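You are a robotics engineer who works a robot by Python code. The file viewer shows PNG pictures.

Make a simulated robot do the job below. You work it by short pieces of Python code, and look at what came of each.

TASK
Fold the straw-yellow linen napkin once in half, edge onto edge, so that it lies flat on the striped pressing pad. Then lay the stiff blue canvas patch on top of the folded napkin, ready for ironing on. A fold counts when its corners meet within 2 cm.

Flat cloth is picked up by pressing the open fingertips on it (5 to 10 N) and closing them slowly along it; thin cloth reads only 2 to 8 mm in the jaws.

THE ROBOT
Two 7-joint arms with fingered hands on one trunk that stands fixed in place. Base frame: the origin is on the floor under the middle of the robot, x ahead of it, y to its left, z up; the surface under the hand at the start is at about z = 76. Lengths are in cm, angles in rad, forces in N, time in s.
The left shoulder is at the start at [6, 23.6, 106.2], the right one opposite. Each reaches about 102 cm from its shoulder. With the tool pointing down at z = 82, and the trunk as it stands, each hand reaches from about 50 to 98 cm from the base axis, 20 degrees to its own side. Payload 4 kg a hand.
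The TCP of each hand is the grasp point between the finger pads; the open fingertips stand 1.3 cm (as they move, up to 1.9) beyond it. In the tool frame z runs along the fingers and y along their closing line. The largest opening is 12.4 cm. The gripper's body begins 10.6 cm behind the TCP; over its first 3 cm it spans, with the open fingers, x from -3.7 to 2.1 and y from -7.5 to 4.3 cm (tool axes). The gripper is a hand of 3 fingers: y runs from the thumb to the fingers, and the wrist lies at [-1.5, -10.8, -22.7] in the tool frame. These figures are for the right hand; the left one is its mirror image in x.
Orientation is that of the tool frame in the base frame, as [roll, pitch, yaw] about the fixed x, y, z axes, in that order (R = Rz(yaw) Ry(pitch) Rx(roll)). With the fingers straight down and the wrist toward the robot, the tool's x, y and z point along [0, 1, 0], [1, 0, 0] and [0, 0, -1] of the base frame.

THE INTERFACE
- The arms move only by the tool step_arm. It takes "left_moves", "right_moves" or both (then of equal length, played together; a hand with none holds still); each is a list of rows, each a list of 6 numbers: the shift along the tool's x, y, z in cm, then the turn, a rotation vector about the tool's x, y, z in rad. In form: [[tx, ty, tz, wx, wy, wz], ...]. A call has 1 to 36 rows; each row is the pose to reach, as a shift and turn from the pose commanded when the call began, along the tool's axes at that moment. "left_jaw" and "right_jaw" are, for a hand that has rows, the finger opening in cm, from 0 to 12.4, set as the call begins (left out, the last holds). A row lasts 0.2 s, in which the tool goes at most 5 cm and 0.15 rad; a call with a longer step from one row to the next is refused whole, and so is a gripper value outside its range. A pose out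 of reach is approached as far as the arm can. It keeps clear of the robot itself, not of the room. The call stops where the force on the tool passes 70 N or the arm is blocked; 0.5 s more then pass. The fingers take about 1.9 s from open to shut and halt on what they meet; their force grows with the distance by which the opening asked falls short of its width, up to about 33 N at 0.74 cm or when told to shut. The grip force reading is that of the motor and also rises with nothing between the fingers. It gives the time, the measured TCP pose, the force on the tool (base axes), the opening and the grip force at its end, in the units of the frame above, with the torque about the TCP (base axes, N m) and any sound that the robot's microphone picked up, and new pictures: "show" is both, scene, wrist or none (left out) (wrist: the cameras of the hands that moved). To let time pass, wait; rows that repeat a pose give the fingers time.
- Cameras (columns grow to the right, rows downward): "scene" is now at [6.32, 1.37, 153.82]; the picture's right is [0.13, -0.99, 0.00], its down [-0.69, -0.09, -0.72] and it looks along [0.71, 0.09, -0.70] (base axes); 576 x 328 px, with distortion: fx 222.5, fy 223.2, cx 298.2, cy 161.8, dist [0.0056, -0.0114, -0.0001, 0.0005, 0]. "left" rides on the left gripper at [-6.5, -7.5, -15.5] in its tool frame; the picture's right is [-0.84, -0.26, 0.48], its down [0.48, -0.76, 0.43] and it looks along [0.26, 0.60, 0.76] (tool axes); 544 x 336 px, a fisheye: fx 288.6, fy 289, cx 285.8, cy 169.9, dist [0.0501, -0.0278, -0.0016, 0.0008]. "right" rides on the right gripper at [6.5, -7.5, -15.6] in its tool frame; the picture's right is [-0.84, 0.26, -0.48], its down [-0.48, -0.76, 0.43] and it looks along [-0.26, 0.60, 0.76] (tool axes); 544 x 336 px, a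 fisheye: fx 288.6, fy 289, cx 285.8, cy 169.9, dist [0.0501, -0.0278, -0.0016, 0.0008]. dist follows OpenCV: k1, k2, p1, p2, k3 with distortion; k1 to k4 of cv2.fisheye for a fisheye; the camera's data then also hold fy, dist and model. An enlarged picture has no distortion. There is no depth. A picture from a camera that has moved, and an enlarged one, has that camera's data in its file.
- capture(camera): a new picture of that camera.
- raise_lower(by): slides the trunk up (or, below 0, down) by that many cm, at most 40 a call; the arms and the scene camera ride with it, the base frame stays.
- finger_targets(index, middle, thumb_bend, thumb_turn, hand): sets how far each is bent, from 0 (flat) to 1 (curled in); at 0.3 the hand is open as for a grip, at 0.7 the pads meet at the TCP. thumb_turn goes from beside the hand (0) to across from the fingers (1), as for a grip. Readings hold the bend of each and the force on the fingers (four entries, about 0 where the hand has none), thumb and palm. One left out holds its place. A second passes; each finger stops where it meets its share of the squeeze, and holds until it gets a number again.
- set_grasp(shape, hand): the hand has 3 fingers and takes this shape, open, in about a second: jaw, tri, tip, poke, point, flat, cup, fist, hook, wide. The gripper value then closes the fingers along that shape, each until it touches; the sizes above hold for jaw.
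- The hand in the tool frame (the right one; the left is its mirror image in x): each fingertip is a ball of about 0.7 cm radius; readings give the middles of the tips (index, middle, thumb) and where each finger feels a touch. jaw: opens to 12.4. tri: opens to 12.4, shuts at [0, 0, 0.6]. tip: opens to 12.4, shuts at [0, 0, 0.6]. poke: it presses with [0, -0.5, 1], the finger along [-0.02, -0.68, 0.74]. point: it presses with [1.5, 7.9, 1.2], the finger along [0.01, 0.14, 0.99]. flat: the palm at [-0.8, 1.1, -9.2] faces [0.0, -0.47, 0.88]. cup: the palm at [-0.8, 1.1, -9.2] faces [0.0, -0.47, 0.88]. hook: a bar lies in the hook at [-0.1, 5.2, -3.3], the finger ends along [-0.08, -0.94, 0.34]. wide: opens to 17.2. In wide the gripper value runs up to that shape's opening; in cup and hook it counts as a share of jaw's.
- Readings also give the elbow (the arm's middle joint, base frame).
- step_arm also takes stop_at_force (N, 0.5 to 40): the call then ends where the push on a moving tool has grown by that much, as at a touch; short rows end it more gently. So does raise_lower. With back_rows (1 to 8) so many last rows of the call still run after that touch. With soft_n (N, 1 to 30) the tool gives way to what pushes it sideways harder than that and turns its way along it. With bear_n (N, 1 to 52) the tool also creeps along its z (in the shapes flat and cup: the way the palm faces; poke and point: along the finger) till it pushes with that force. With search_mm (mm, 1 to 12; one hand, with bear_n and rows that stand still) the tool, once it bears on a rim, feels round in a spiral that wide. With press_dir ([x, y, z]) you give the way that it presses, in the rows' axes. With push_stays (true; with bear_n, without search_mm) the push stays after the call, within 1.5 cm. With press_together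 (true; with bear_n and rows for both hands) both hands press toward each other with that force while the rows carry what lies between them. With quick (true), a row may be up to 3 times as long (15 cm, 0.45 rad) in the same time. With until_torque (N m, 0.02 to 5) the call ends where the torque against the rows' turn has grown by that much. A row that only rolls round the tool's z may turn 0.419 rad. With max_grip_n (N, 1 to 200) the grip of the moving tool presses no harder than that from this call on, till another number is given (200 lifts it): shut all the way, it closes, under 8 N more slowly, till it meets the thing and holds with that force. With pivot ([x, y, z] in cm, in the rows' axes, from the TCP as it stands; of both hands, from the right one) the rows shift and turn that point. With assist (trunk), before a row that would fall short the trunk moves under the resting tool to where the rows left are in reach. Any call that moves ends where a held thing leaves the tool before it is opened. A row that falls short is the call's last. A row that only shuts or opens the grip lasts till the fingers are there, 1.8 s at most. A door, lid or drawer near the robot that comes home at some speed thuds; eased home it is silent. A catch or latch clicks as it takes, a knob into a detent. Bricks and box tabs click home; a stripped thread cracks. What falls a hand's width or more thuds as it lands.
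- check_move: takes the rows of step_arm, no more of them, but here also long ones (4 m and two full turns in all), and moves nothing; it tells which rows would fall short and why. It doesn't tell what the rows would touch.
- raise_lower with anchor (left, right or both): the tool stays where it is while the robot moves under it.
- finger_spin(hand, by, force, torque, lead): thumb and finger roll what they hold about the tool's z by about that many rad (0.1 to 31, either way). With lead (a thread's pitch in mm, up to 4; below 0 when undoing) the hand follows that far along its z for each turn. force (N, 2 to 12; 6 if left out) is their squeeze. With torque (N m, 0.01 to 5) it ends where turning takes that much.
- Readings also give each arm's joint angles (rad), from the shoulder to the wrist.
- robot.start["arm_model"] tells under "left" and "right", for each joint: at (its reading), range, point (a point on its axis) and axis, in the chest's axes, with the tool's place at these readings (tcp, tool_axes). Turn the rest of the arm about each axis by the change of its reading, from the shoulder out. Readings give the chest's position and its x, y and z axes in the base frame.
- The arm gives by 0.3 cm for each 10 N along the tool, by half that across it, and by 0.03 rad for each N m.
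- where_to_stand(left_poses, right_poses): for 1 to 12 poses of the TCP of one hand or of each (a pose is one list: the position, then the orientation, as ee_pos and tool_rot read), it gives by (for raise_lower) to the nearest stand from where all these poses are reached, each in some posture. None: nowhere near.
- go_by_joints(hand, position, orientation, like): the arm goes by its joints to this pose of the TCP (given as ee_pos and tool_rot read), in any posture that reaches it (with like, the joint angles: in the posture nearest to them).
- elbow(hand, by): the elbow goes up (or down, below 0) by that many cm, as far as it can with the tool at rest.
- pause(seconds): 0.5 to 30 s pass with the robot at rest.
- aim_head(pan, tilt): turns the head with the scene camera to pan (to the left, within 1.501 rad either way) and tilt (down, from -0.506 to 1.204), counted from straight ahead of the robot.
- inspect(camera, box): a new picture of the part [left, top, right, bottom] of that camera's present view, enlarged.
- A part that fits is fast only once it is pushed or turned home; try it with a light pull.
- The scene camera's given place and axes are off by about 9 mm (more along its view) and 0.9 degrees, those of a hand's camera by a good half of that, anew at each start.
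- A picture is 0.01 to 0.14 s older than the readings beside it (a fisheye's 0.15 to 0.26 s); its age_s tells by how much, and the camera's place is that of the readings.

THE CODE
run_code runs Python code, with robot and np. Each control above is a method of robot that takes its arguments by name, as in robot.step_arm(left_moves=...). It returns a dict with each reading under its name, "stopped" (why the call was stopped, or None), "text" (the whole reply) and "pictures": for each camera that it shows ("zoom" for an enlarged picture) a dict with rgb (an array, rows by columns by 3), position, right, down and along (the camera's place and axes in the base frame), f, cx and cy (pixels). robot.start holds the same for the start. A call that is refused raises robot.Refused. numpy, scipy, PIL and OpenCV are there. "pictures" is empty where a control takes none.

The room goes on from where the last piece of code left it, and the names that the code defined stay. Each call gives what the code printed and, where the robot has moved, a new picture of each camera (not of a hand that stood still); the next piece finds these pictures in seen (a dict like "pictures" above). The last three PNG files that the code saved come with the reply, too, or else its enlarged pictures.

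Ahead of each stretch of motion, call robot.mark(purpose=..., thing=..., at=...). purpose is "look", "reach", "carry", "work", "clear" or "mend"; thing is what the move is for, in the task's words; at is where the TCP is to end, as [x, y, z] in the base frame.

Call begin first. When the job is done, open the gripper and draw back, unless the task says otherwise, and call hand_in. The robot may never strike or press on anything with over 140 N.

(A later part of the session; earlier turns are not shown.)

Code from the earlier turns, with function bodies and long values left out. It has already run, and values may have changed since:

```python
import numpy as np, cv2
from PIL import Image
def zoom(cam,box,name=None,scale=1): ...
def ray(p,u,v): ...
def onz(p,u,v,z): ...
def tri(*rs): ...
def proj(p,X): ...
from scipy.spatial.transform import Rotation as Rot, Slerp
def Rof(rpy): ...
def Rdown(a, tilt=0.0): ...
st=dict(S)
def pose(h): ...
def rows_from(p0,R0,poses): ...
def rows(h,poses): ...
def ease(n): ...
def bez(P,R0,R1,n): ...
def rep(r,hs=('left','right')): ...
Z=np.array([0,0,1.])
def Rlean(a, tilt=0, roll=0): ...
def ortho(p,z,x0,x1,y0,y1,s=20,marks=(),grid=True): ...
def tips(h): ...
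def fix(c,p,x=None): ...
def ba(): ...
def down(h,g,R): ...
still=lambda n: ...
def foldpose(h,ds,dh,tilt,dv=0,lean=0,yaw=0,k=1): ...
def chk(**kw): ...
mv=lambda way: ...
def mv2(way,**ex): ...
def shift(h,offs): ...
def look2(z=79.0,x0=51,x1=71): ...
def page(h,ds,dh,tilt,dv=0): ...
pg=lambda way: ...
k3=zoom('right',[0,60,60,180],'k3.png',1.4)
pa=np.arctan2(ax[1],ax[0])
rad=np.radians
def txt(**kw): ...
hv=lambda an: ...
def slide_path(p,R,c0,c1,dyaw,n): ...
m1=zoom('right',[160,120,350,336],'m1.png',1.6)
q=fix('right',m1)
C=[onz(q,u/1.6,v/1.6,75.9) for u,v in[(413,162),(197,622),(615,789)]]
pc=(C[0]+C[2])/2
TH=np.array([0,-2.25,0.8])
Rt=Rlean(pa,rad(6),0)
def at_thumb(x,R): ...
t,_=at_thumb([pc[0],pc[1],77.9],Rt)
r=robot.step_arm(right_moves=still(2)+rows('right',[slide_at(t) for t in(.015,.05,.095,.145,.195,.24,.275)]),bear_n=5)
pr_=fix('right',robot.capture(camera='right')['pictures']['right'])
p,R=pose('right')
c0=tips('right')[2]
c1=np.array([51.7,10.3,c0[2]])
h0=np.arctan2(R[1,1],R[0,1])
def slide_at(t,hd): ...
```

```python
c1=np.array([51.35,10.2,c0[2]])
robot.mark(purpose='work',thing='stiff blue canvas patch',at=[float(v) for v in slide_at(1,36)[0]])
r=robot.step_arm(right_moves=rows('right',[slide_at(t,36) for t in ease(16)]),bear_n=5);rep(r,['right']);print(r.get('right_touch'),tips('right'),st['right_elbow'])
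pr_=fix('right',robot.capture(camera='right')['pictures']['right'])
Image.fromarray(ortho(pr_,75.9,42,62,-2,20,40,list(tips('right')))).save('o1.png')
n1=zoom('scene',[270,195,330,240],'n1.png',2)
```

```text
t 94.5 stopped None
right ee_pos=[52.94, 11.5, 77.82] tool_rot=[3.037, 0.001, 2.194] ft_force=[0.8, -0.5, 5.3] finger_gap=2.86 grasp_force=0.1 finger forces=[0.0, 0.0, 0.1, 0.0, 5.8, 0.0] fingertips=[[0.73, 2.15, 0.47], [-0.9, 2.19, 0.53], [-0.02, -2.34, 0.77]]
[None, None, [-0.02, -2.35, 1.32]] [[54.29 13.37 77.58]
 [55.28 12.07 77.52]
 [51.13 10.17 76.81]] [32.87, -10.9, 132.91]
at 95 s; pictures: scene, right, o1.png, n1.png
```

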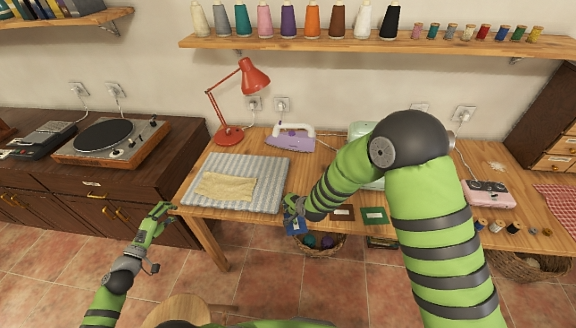

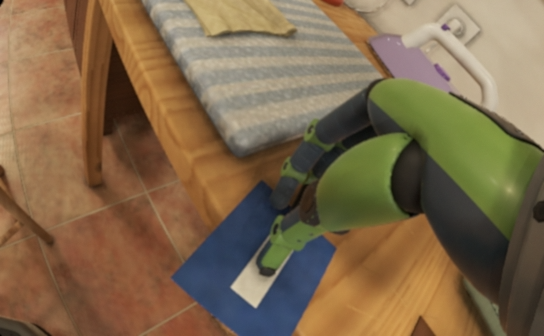

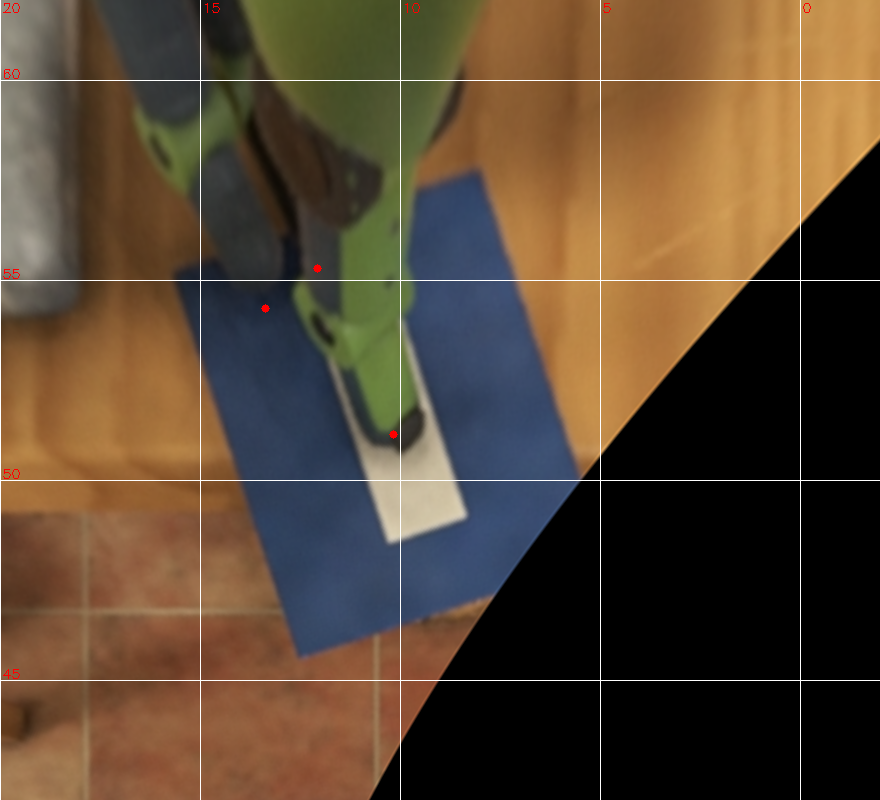

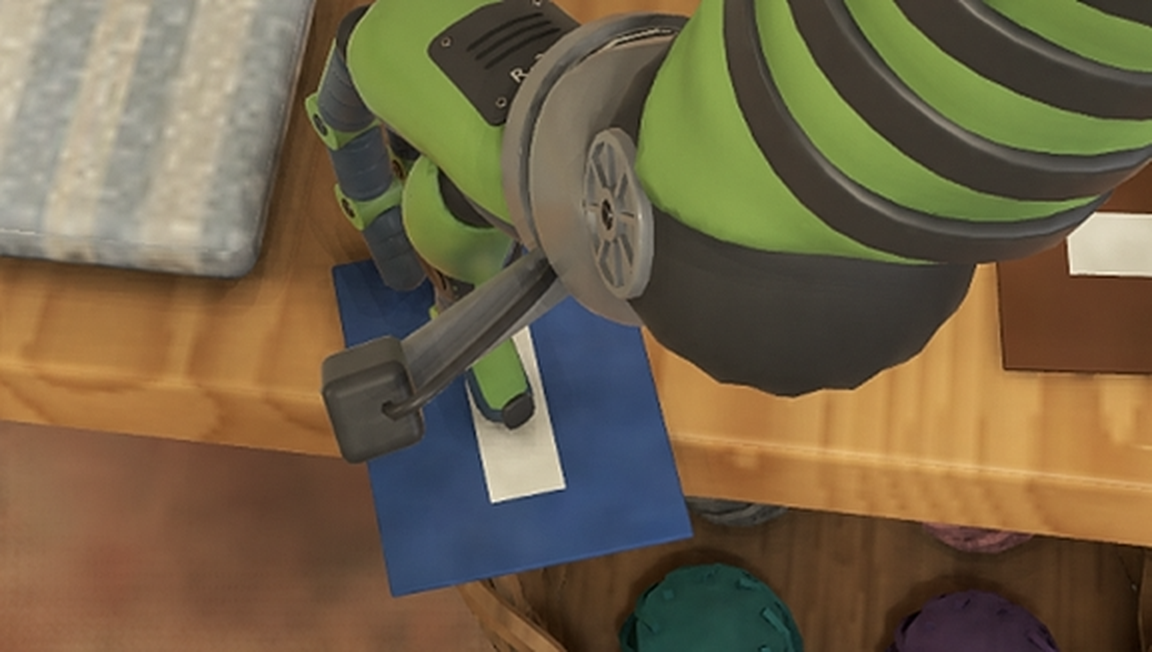

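```python
pL=np.array([69.22,51.75,79.98]);RLk=Rof([-2.94,0.032,1.509]);q=fix('right',k3)
def in_tool(u,v,xt):
    o,d=ray(q,u/1.4,v/1.4);o=RLk.T@(o-pL);d=RLk.T@d;return o+d*(xt-o[0])/d[0]
print('knuckle',in_tool(670,101,-0.7),'tip',in_tool(622,240,0.19),'nail lo',in_tool(568,288,0.1),'nail hi',in_tool(503,208,0.1), 'green lo',in_tool(605,235,-0.45),'green hi',in_tool(612,150,-0.45))
C=[onz(pr_,*uv,75.9) for uv in[(263,181),(172,277)]];print(C)
qs=fix('scene',n1);C=[onz(qs,u/2,v/2,75.9) for u,v in[(332,267),(392,596),(693,536)]];print(C,(C[0]+C[2])/2,np.degrees(np.arctan2(*(C[0]-C[1])[[1,0]])))
```

```text
knuckle [-0.7  -0.18 -1.41] tip [ 0.19 -0.91  1.13] nail lo [ 0.1  -1.78  1.41] nail hi [ 0.1  -1.95 -0.03] green lo [-0.45 -1.37  0.28] green hi [-0.45 -0.87 -0.81]
[array([55.25, 15.52, 75.9 ]), array([45.66, 12.5 , 75.9 ])]
[array([54.7 , 15.36, 75.9 ]), array([45.2 , 12.09, 75.9 ]), array([47.81,  4.55, 75.9 ])] [51.26  9.96 75.9 ] 19.03063771668473
at 95 s; pictures: none, as the robot has not moved
```

```python
from scipy.interpolate import PchipInterpolator
pc=np.array([51.5,10.15,76.1]);ph=rad(18.3);pu=hv(ph);pv=hv(ph+np.pi/2)
PP=np.array([0,0,0.6])
def spline(keys,n,e=True):
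    # keys: (t, x,y,z, heading, tilt)
    K=np.array(keys,float);f=PchipInterpolator(K[:,0],K[:,1:]);ts=(ease(n) if e else np.arange(1,n+1)/n)*K[-1,0]
    return [(v[:3],Rdown(rad(v[3]),rad(v[4]))) for v in f(ts)]
def clear_of_patch(path):
    m=9
    for x,R in path:
        for t in st['right_fingertips']+[[0,-1.6,-1.6],[0,-4.3,-6]]:
            w=x+R@np.array(t)-pc;d=np.array([max(abs(w@pu)-5,0),max(abs(w@pv)-4,0),max(abs(w[2])-.15,0)]);m=min(m,np.linalg.norm(d)-.7)
    return m
p,R=pose('right')
plans={}
for hd,be in[(20,5),(20,10),(24,10),(20,15)]:
    Rg=Rdown(rad(hd),rad(90-be));D=pc-3.55*pu+0.3*pv-Rg@PP;u=hv(rad(hd))
    keys=[(0,*p,36,6),(1,*(p+2.6*Z-0.6*u),34,14),(2,*(D+1.0*u+5.2*Z),30,36),(3,*(D-2.6*u+4.2*Z),hd+4,58),(4,*(D-3.7*u+1.6*Z),hd+1,86-be),(4.7,*(D-3.2*u),hd,90-be)]
    path=spline(keys,20);plans[hd,be]=(path,D,Rg)
    print(hd,be,round(clear_of_patch(path[2:]),2),txt(right_moves=rows('right',path+[(D,Rg),(D+5*Z,Rg),([52,16,86],Rdown(rad(hd+15),rad(70))),([64,36,84],Rdown(rad(86+hd-18),rad(65)))])))
```

```text
20 5 1.3 ["R short: row 13, 14, 15, 16, 17, 18, 19, 20, 21, 22 (row 13: the arm would meet the robot's body; short by 0.5 cm and 0.087 rad; another posture of the arm reaches the last pose"]
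20 10 1.29 ["R short: row 13, 14, 15, 16, 17, 18, 19, 20, 21, 22 (row 13: the arm would meet the robot's body; short by 0.5 cm and 0.07 rad; another posture of the arm reaches the last pose"]
24 10 1.29 ['every row is in reach']
20 15 1.28 ["R short: row 13, 14, 15, 16, 17, 18, 19, 20 (row 13: the arm would meet the robot's body; short by 0.5 cm and 0.07 rad; another posture of the arm reaches the last pose"]
at 95 s; pictures: scene
```

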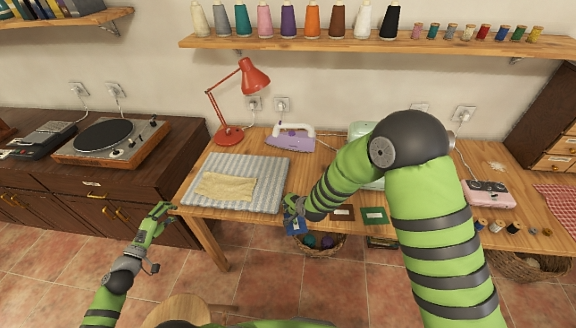

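```python
hd,be=27,10
Rg=Rdown(rad(hd),rad(90-be));D=pc-3.55*pu+0.1*pv-Rg@PP;u=hv(rad(hd))
keys=[(0,*p,36,6),(1,*(p+2.6*Z-0.6*u),36,14),(2,*(D+1.0*u+5.2*Z),35,36),(3,*(D-2.6*u+4.2*Z),33,58),(4,*(D-3.7*u+1.6*Z),29,86-be),(4.7,*(D-3.2*u),hd,90-be)]
path=spline(keys,20)
c=txt(right_moves=rows('right',path+[(D,Rg),(D+5*Z,Rg),([52,16,86],Rdown(rad(hd+15),rad(70))),([64,36,84],Rdown(rad(86+hd-18),rad(65)))]));print(c,clear_of_patch(path[2:]))
if 'short' not in ' '.join(c):
    robot.mark(purpose='reach',thing='stiff blue canvas patch',at=[float(v) for v in D])
    r=robot.step_arm(right_moves=rows('right',path),right_jaw=3.3);rep(r,['right']);print(path[-1][0],tips('right'),st['right_elbow'],st['right_joint angles'])
    n1=zoom('scene',[270,195,330,240],'n1.png',2)
    m1=zoom('right',[170,130,350,320],'m1.png',1.8)
```

```text
['every row is in reach'] 1.2928371568929522
t 102.2 stopped None
right ee_pos=[44.65, 7.28, 75.79] tool_rot=[1.746, -0.004, 2.048] ft_force=[-0.1, 0.0, -0.5] finger_gap=3.16 grasp_force=0.1 finger forces=[0.0, 0.0, 0.1, 0.0, 0.1, 0.0] fingertips=[[0.86, 2.26, 0.45], [-0.84, 2.22, 0.47], [-0.01, -2.4, 0.78]]
[44.72  7.41 76.2 ] [[45.    8.42 77.94]
 [45.79  6.92 77.89]
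 [44.96  7.44 73.29]] [36.94, -36.86, 84.01] [0.618, 1.894, 0.38, 2.105, -1.382, -1.703, -1.26]
at 102 s; pictures: scene, right, n1.png, m1.png
```

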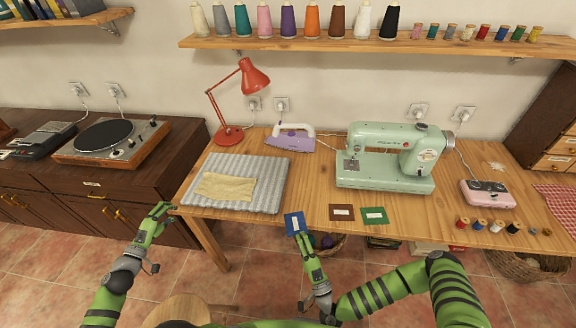

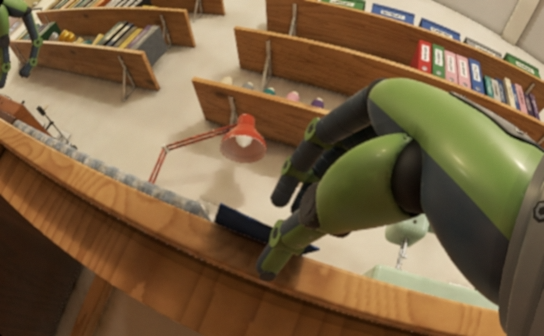

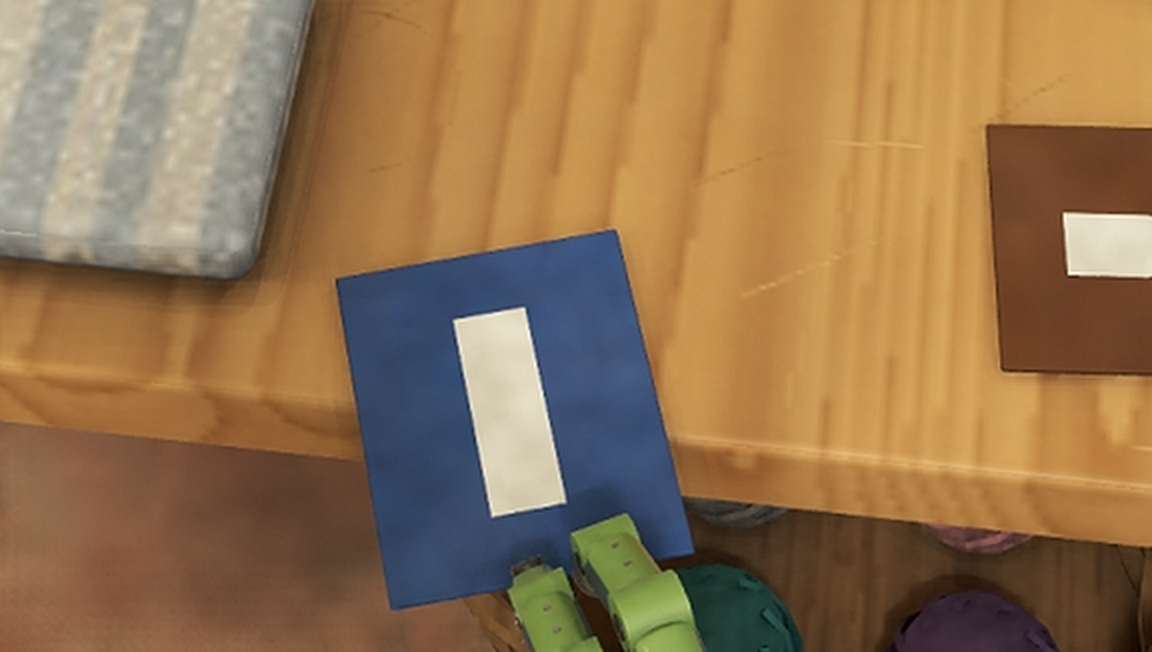

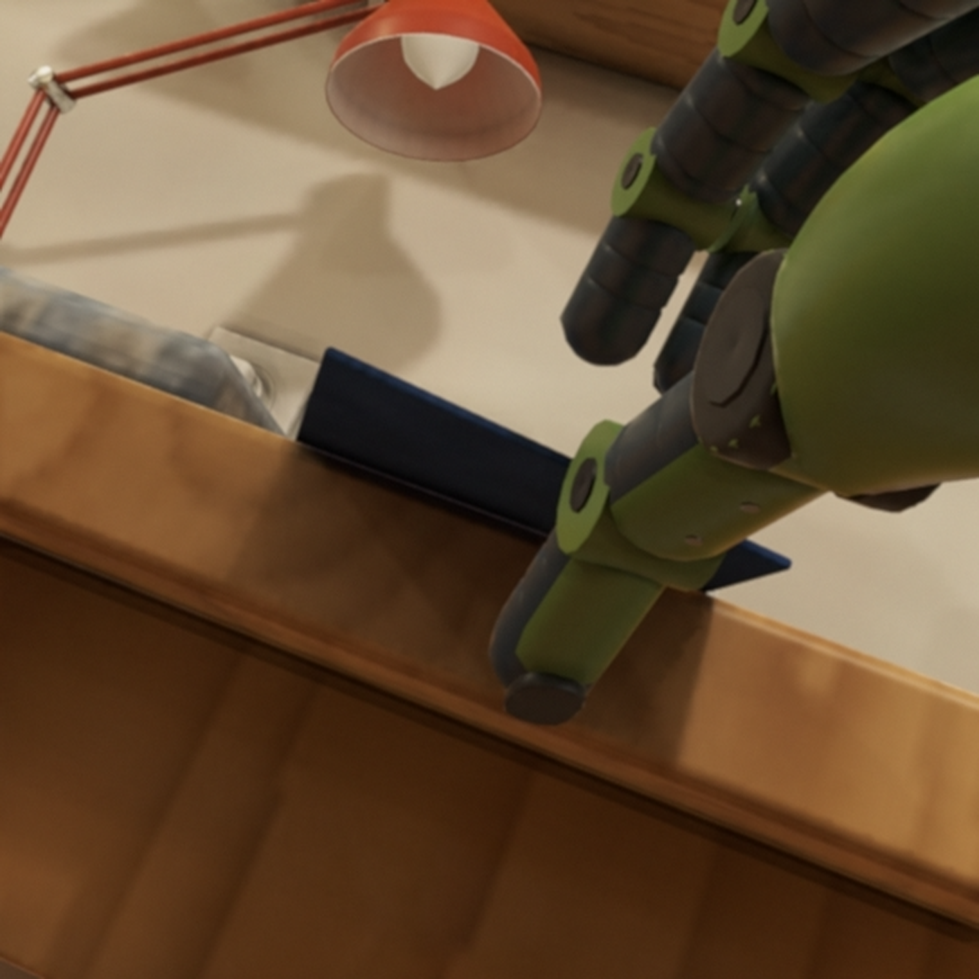

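```python
qs=fix('scene',n1);qr=fix('right',m1)
NLp,e1_=tri(ray(qs,389/2,609/2),ray(qr,329/1.8,349/1.8));NRp,e2_=tri(ray(qs,694/2,553/2),ray(qr,791/1.8,564/1.8));print(NLp,e1_,NRp,e2_)
C=[onz(qs,u/2,v/2,75.9) for u,v in[(336,279),(389,609),(694,553),(616,229)]];print(np.array(C))
mid=(NLp+NRp)/2;print(mid,pc-5*pu)
```

```text
[44.77 12.04 76.11] [0.0, 0.0] [47.28  4.53 76.1 ] [0.1, 0.1]
[[54.38 15.15 75.9 ]
 [44.88 12.07 75.9 ]
 [47.38  4.44 75.9 ]
 [56.94  7.59 75.9 ]]
[46.02  8.29 76.11] [46.75  8.58 76.1 ]
at 102 s; pictures: none, as the robot has not moved
```

```python
D=mid+1.55*pu-Rg@PP;D[2]=76.15
p,R=pose('right')
robot.mark(purpose='reach',thing='stiff blue canvas patch',at=[float(v) for v in D])
r=robot.step_arm(right_moves=rows('right',bez([p,D],R,Rg,4)));rep(r,['right']);print(D)
if r['stopped'] is None and np.linalg.norm(pose('right')[0]-D)<0.45:
    r=robot.step_arm(right_moves=still(4),right_jaw=0,max_grip_n=7.5);rep(r,['right']);print(r.get('right_touch'),tips('right'))
n1=zoom('scene',[270,195,330,240],'n1.png',2)
m1=zoom('right',[170,130,350,320],'m1.png',1.8)
```

```text
t 103.3 stopped None
right ee_pos=[46.93, 8.43, 76.06] tool_rot=[1.746, -0.004, 2.046] ft_force=[-0.2, 0.4, 0.3] finger_gap=3.16 grasp_force=0.0 finger forces=[0.1, 0.0, 0.0, 0.1, 0.0, 0.0] fingertips=[[0.86, 2.26, 0.45], [-0.84, 2.22, 0.47], [-0.01, -2.4, 0.78]]
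[46.97  8.51 76.15]
t 105.3 stopped None
right ee_pos=[46.92, 8.41, 76.09] tool_rot=[1.745, -0.004, 2.046] ft_force=[0.0, -0.7, 1.7] finger_gap=0.52 grasp_force=7.4 finger forces=[5.4, 2.9, 0.1, 0.0, 7.4, 0.0] fingertips=[[0.76, 0.69, 0.53], [-0.84, 0.82, 0.5], [0.0, -1.18, 0.84]]
[[0.82, 0.28, 0.63], [-0.95, 0.32, 0.59], [0.06, -0.13, -0.51]] [[47.14  9.38 76.68]
 [47.87  7.95 76.81]
 [47.47  8.7  74.78]]
at 105 s; pictures: scene, right, n1.png, m1.png
```

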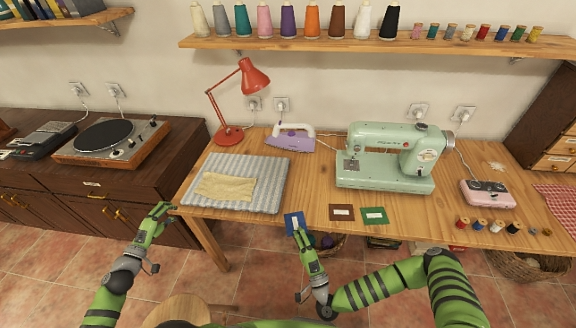

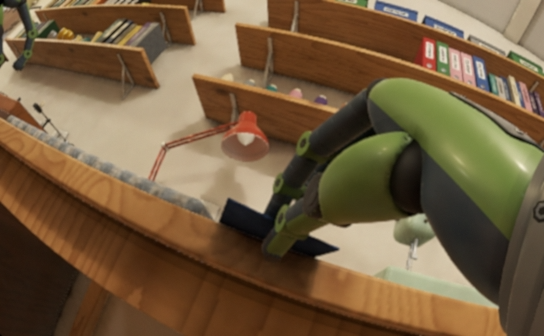

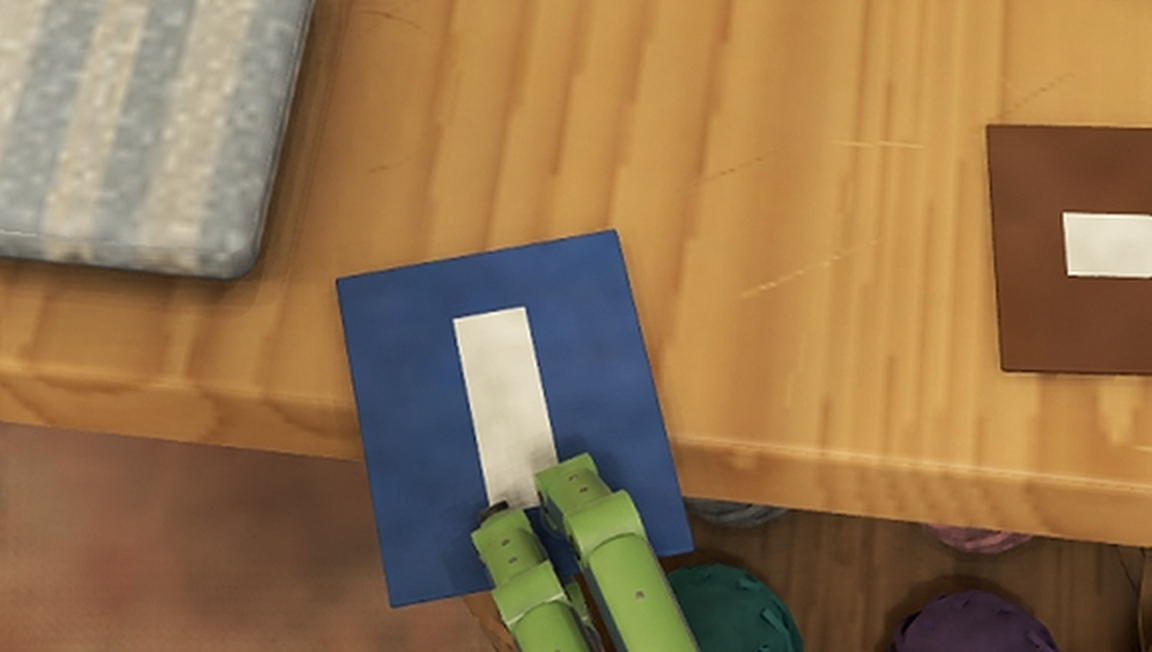

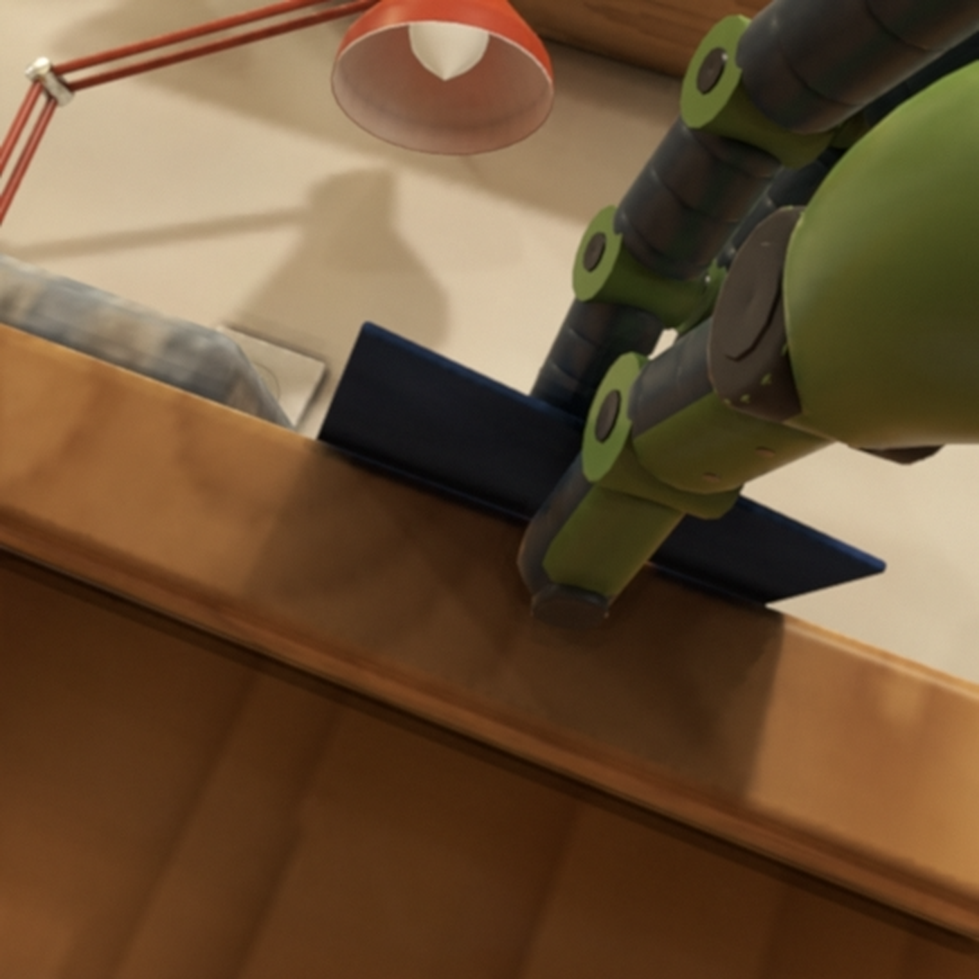

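```python
p,R=pose('right');t=np.array([50.0,11.0,85.0]);Rc=Rdown(rad(33),rad(77))
path=bez([p,p+5*Z+0.3*pu,t],R,Rc,8);print(txt(right_moves=rows('right',path)))
robot.mark(purpose='carry',thing='stiff blue canvas patch',at=[63.6,37,81])
r=robot.step_arm(right_moves=rows('right',path),right_jaw=0,max_grip_n=10);rep(r,['right']);print(r.get('right_touch'),st['right_elbow'])
n1=zoom('scene',[265,180,325,225],'n1.png',2)
m1=zoom('right',[150,150,360,336],'m1.png',1.8)
```

```text
['every row is in reach']
t 107.4 stopped None
right ee_pos=[49.91, 11.09, 85.04] tool_rot=[1.796, -0.001, 2.144] ft_force=[1.0, -0.6, -0.1] finger_gap=0.08 grasp_force=10.3 finger forces=[4.8, 2.8, 0.0, 0.0, 7.6, 0.0] fingertips=[[0.81, 0.53, 0.42], [-0.95, 0.61, 0.54], [-0.09, -0.91, 0.77]]
[[0.69, 0.04, 0.32], [-1.04, 0.08, 0.28], [0.05, -0.18, 0.21]] [40.45, -37.35, 91.32]
at 107 s; pictures: scene, right, n1.png, m1.png
```

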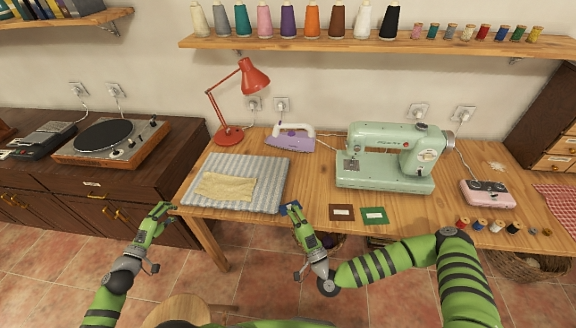

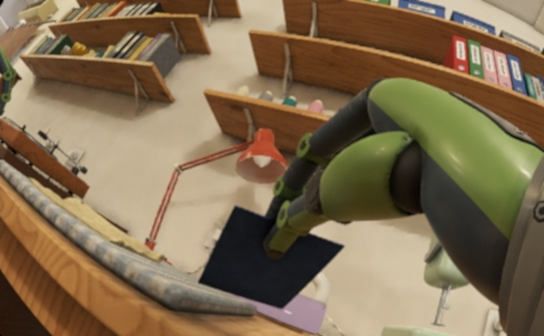

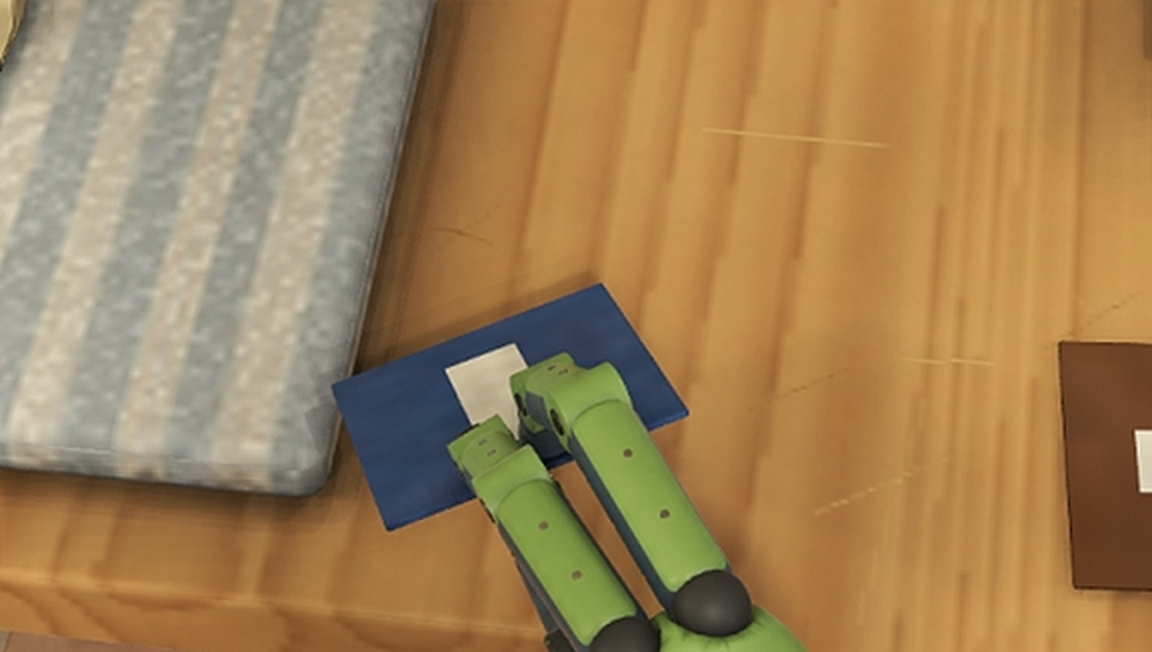

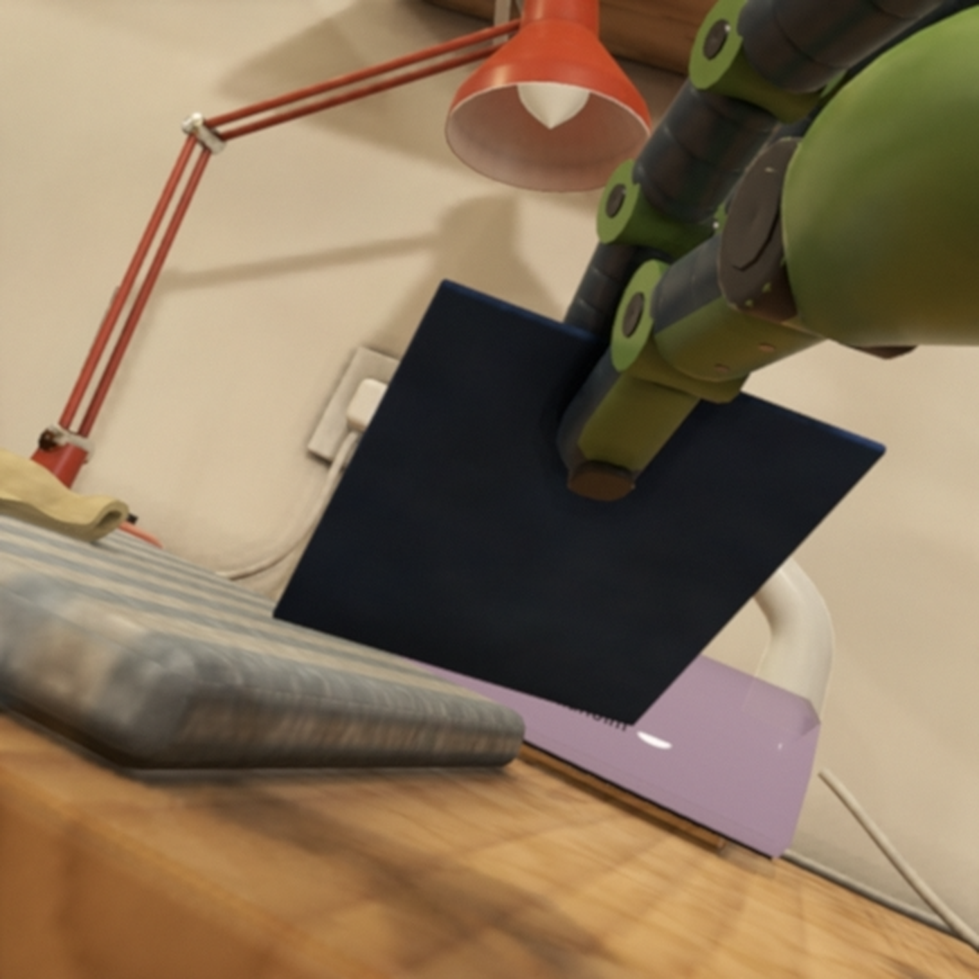

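```python
qs=fix('scene',n1);qr=fix('right',m1);p,R=pose('right')
CC={}
for k,(s,w) in dict(NL=((388,529),(444,281)),NR=((689,412),(886,449)),FL=((331,387),(275,615)),FR=((601,283),(632,724))).items():
    X,e=tri(ray(qs,s[0]/2,s[1]/2),ray(qr,w[0]/1.8,w[1]/1.8));CC[k]=R.T@(X-p);print(k,X,e,CC[k])
ct=np.mean(list(CC.values()),0);ut=CC['FL']+CC['FR']-CC['NL']-CC['NR'];vt=CC['FL']+CC['NL']-CC['FR']-CC['NR'];print(np.linalg.norm(ut)/2,np.linalg.norm(vt)/2)
ut/=np.linalg.norm(ut);vt-=ut*(ut@vt);vt/=np.linalg.norm(vt);nt=np.cross(ut,vt);Bt=np.stack([ut,vt,nt],1);print(ct,Bt,np.degrees(np.arctan2(-ut[1],ut[2])))
f1=zoom('scene',[180,148,276,216]);Image.fromarray(ortho(fix('scene',f1),78.5,50,75,24,60,28)).save('o1.png')
```

```text
NL [47.74 13.96 84.98] [0.04, 0.04] [ 3.58 -0.12 -0.25]
NR [51.45  7.03 85.8 ] [0.08, 0.08] [-4.25  0.54 -1.06]
FL [55.25 17.23 79.57] [0.0, 0.0] [ 2.26 -3.59  8.84]
FR [59.02 10.33 80.34] [0.07, 0.07] [-5.58 -2.96  8.11]
9.861300290384833 7.898854461295655
[-1.   -1.53  3.91] [[-0.13  0.99  0.04]
 [-0.35 -0.09  0.93]
 [ 0.93  0.11  0.36]] 20.90576739874306
at 107 s; pictures: o1.png
```

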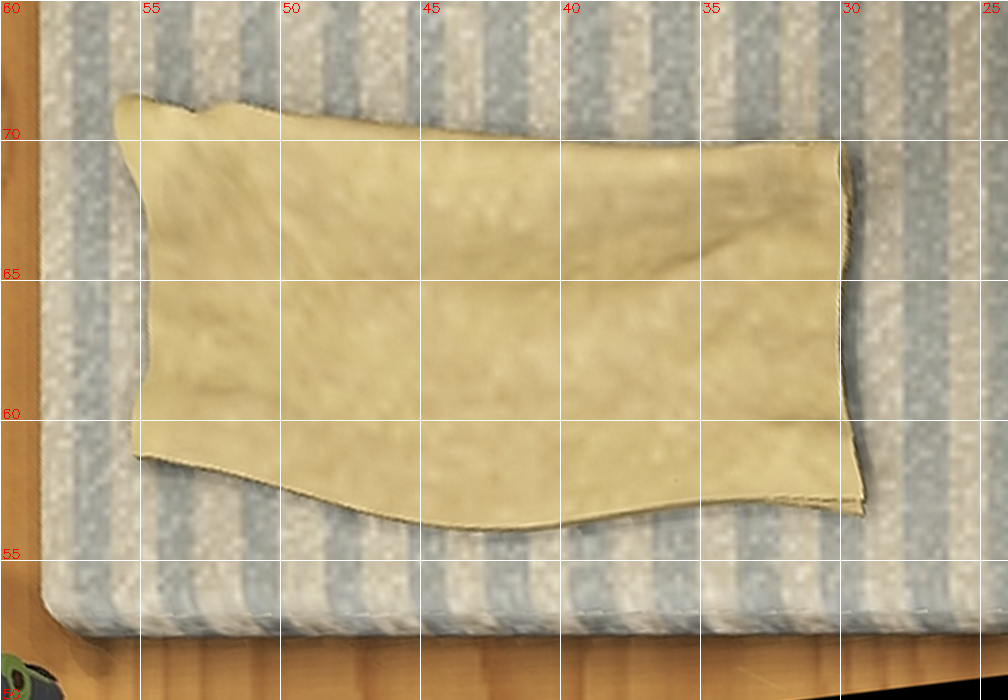

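```python
Ft=ct+5*ut
def patch_pose(F,psi,al):
    u=hv(psi)*np.cos(al)-Z*np.sin(al);v=hv(psi+np.pi/2);Bw=np.stack([u,v,np.cross(u,v)],1)
    R=Bw@Bt.T;return np.array(F,float)-R@Ft,R
p,R=pose('right');F0=p+R@Ft;u0=R@ut
PSI=rad(86.5);Ctar=np.array([63.1,42.0,78.5]);F1=Ctar+5.1*hv(PSI);F1[2]=78.85
psi0=np.arctan2(u0[1],u0[0]);al0=np.arcsin(-u0[2]);print(F0,np.degrees([psi0,al0]))
K=np.array([(0,*F0,psi0,al0),(1,58.5,20,82.6,rad(38),rad(40)),(2,61,33,83.2,rad(62),rad(45)),(3,63,44.5,82,rad(82),rad(47)),(3.6,*F1,PSI,rad(47))])
f=PchipInterpolator(K[:,0],K[:,1:]);n=22
path=[]
Rerr=Rot.from_matrix(patch_pose(F0,psi0,al0)[1].T@R).as_rotvec()
for t in ease(n):
    v=f(t*3.6);x,Q=patch_pose(v[:3],v[3],v[4]);Q=Q@Rot.from_rotvec(Rerr*max(0,1-3*t)).as_matrix();path.append((v[:3]-Q@Ft,Q))
print('wrist',np.array([x+Q@np.array([-1.5,-10.8,-22.7]) for x,Q in path[::3]]))
xe,Qe=path[-1];Q2=Rot.from_rotvec(rad(30)*hv(PSI+np.pi/2)).as_matrix()@Qe
c=txt(right_moves=rows('right',path+[(xe-3.2*Z-2*hv(PSI),Q2),(xe-3.2*Z-5*hv(PSI),Q2)]));print(c,xe)
if 'short' not in ' '.join(c):
    robot.mark(purpose='carry',thing='stiff blue canvas patch',at=[float(v) for v in xe])
    r=robot.step_arm(right_moves=rows('right',path));rep(r,['right']);print(r.get('right_touch'),st['right_elbow'])
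    f1=zoom('scene',[180,148,276,216],'f1.png',2)
    m1=zoom('right',[130,150,360,336],'m1.png',1.8)
    k1=zoom('left',[330,90,544,270],'k1.png',1.8)
```

```text
[57.19 13.81 79.91] [23.59 33.47]
wrist [[30.36 -3.47 80.25]
 [31.99 -3.12 82.9 ]
 [35.3  -1.99 85.56]
 [42.56  0.82 87.84]
 [51.46  5.72 89.13]
 [59.3  11.49 89.11]
 [62.89 14.55 87.74]
 [64.14 15.69 85.61]]
['every row is in reach'] [62.61 40.83 85.69]
t 112.2 stopped None
right ee_pos=[62.73, 40.82, 85.66] tool_rot=[2.024, -0.128, 3.139] ft_force=[-0.5, 0.5, 0.7] finger_gap=0.01 grasp_force=10.0 finger forces=[4.6, 2.9, 0.0, 0.0, 7.5, 0.1] fingertips=[[0.86, 0.41, 0.56], [-0.95, 0.61, 0.54], [-0.09, -0.91, 0.77]]
[[0.8, 0.0, 0.25], [-1.02, 0.12, 0.27], [0.13, -0.15, 0.33]] [43.73, -11.49, 101.58]
at 112 s; pictures: scene, right, f1.png, m1.png, k1.png
```

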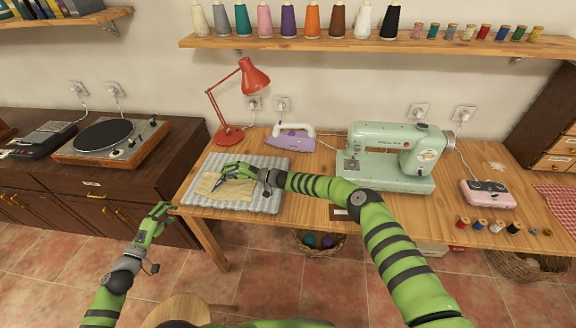

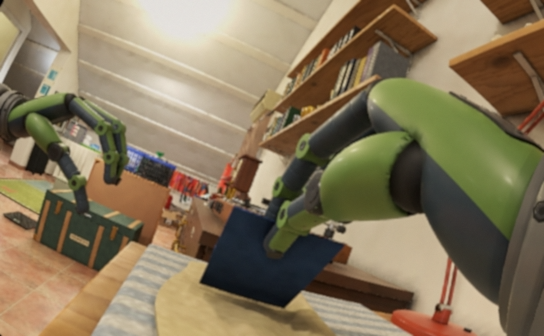

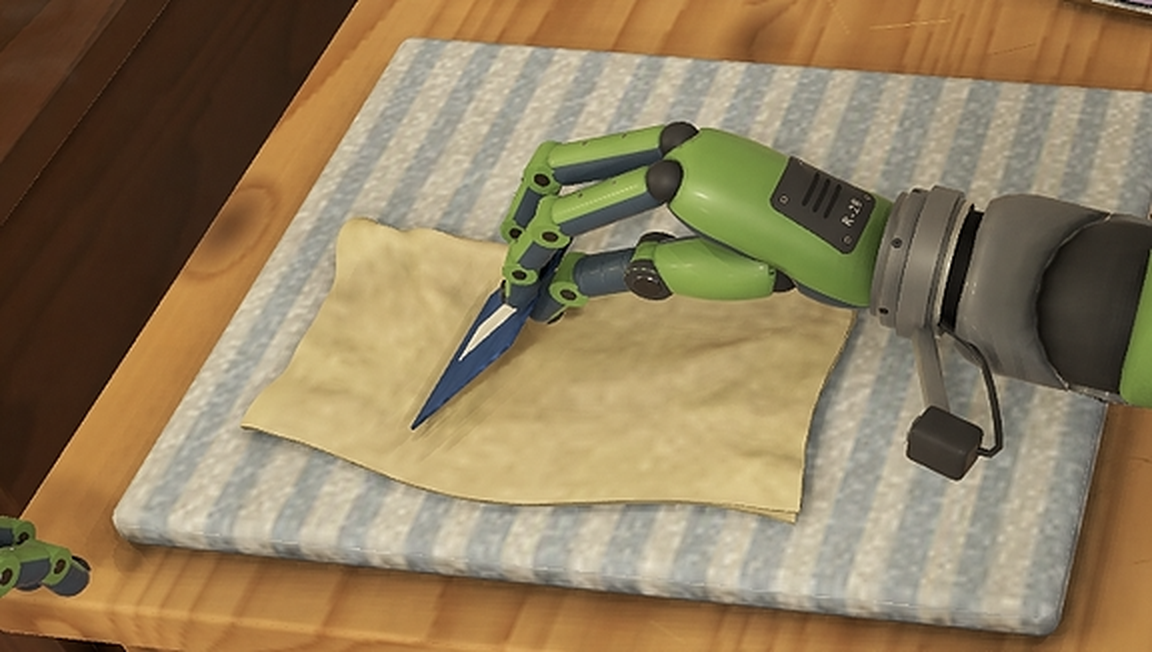

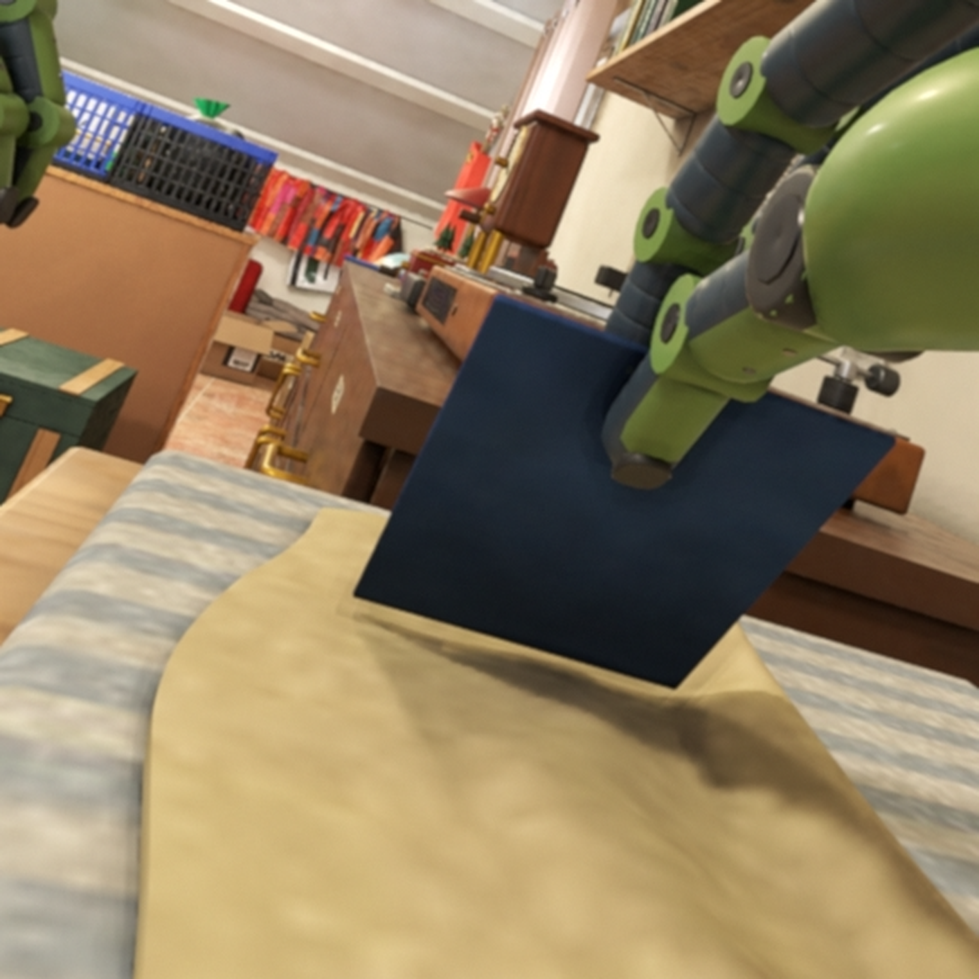

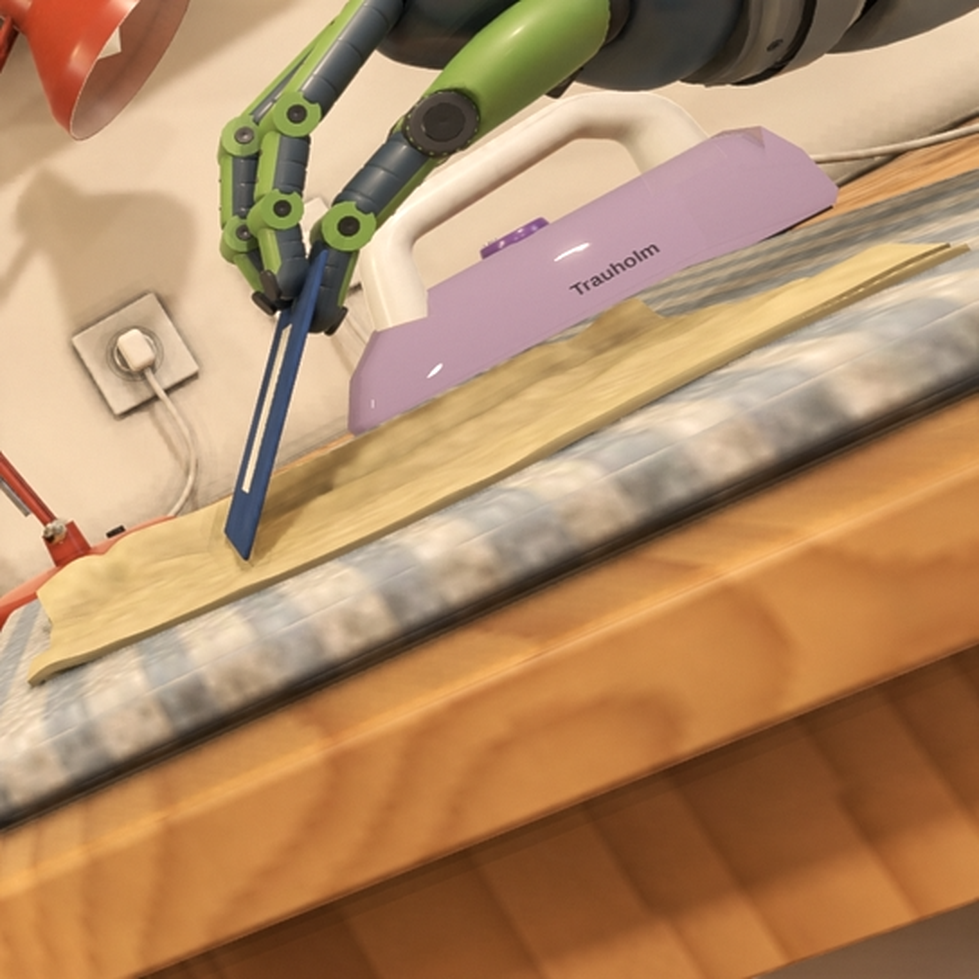

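```python
p,R=pose('right');hu=hv(PSI);hw=hv(PSI+np.pi/2)
robot.mark(purpose='carry',thing='stiff blue canvas patch',at=[62.7,36.0,82.0])
r=robot.step_arm(right_moves=shift('right',[-0.25*Z,-0.45*Z]));rep(r,['right'])
p,R=pose('right');F=p+R@Ft;E0t=np.array([0,0.1,-0.7]);E0=p+R@E0t
Lr=np.hypot((F-E0)@hu,(F-E0)[2]);a0=np.arctan2((E0-F)[2],(F-E0)@hu);lat=(E0-F)@hw;print(F,Lr,np.degrees(a0))
path=[]
for da,db,s in[(1.5,0,.15),(5,1,.65),(8.5,3,1),(11.5,6,1),(14.5,10,1),(17.5,14,1),(20.5,18,1),(23.5,22,1),(26,26,1),(28,29,1)]:
    al=a0-rad(da);Q=Rot.from_rotvec(rad(db)*hw).as_matrix()@R
    E=F-Lr*np.cos(al)*hu+Lr*np.sin(al)*Z+lat*hw
    path.append((E-Q@(E0t+np.array([0,-1.5*s,0])),Q))
xe,Qe=path[-1]
path+=[(xe-d*hu,Qe) for d in(0.7,1.5,2.3,3.0,3.4)]
print('thumb centre at end',xe+Qe@np.array([0,-2.4,0.78]),'E',E)
c=txt(right_moves=rows('right',path));print(c)
if 'short' not in ' '.join(c) and (xe+Qe@np.array([0,-2.4,0.78]))[2]>79.6:
    r=robot.step_arm(right_moves=rows('right',path),right_jaw=3.2);rep(r,['right']);print(r.get('right_touch'),tips('right'),r['text'][-200:])
    f1=zoom('scene',[180,148,276,216],'f1.png',2)
    k1=zoom('left',[330,90,544,270],'k1.png',1.8)
```

```text
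t 113.0 stopped None
right ee_pos=[62.9, 40.82, 85.13] tool_rot=[2.024, -0.128, 3.139] ft_force=[-0.2, -0.9, 1.2] finger_gap=0.01 grasp_force=10.3 finger forces=[4.7, 3.2, 0.1, 0.0, 7.6, 0.0] fingertips=[[0.86, 0.41, 0.56], [-0.95, 0.61, 0.54], [-0.09, -0.91, 0.77]]
[63.72 47.05 78.26] 9.979845343997075 46.66639561838205
thumb centre at end [62.54 37.67 79.69] E [62.79 37.63 81.46]
['every row is in reach']
t 117.7 stopped None
right ee_pos=[62.71, 35.88, 81.62] tool_rot=[2.535, -0.139, 3.068] ft_force=[0.5, 0.9, -0.8] finger_gap=3.32 grasp_force=0.1 finger forces=[0.1, 0.0, 0.0, 0.0, 0.0, 0.1] fingertips=[[0.75, 2.33, 0.51], [-0.88, 2.33, 0.48], [0.0, -2.42, 0.79]]
None [[62.26 38.12 82.62]
 [63.87 37.99 82.42]
 [62.32 34.37 79.61]] 49, -0.698]
trunk travel left (down, up): [-42.4, 16.6]
chest position: [0.09, 0.17, 106.33]
chest axes: [[1.0, 0.0, -0.0013], [0.0, 1.0, -0.0017], [0.0013, 0.0017, 1.0]]
head pan, tilt: [0.131, 0.77]
at 118 s; pictures: scene, right, f1.png, k1.png
```

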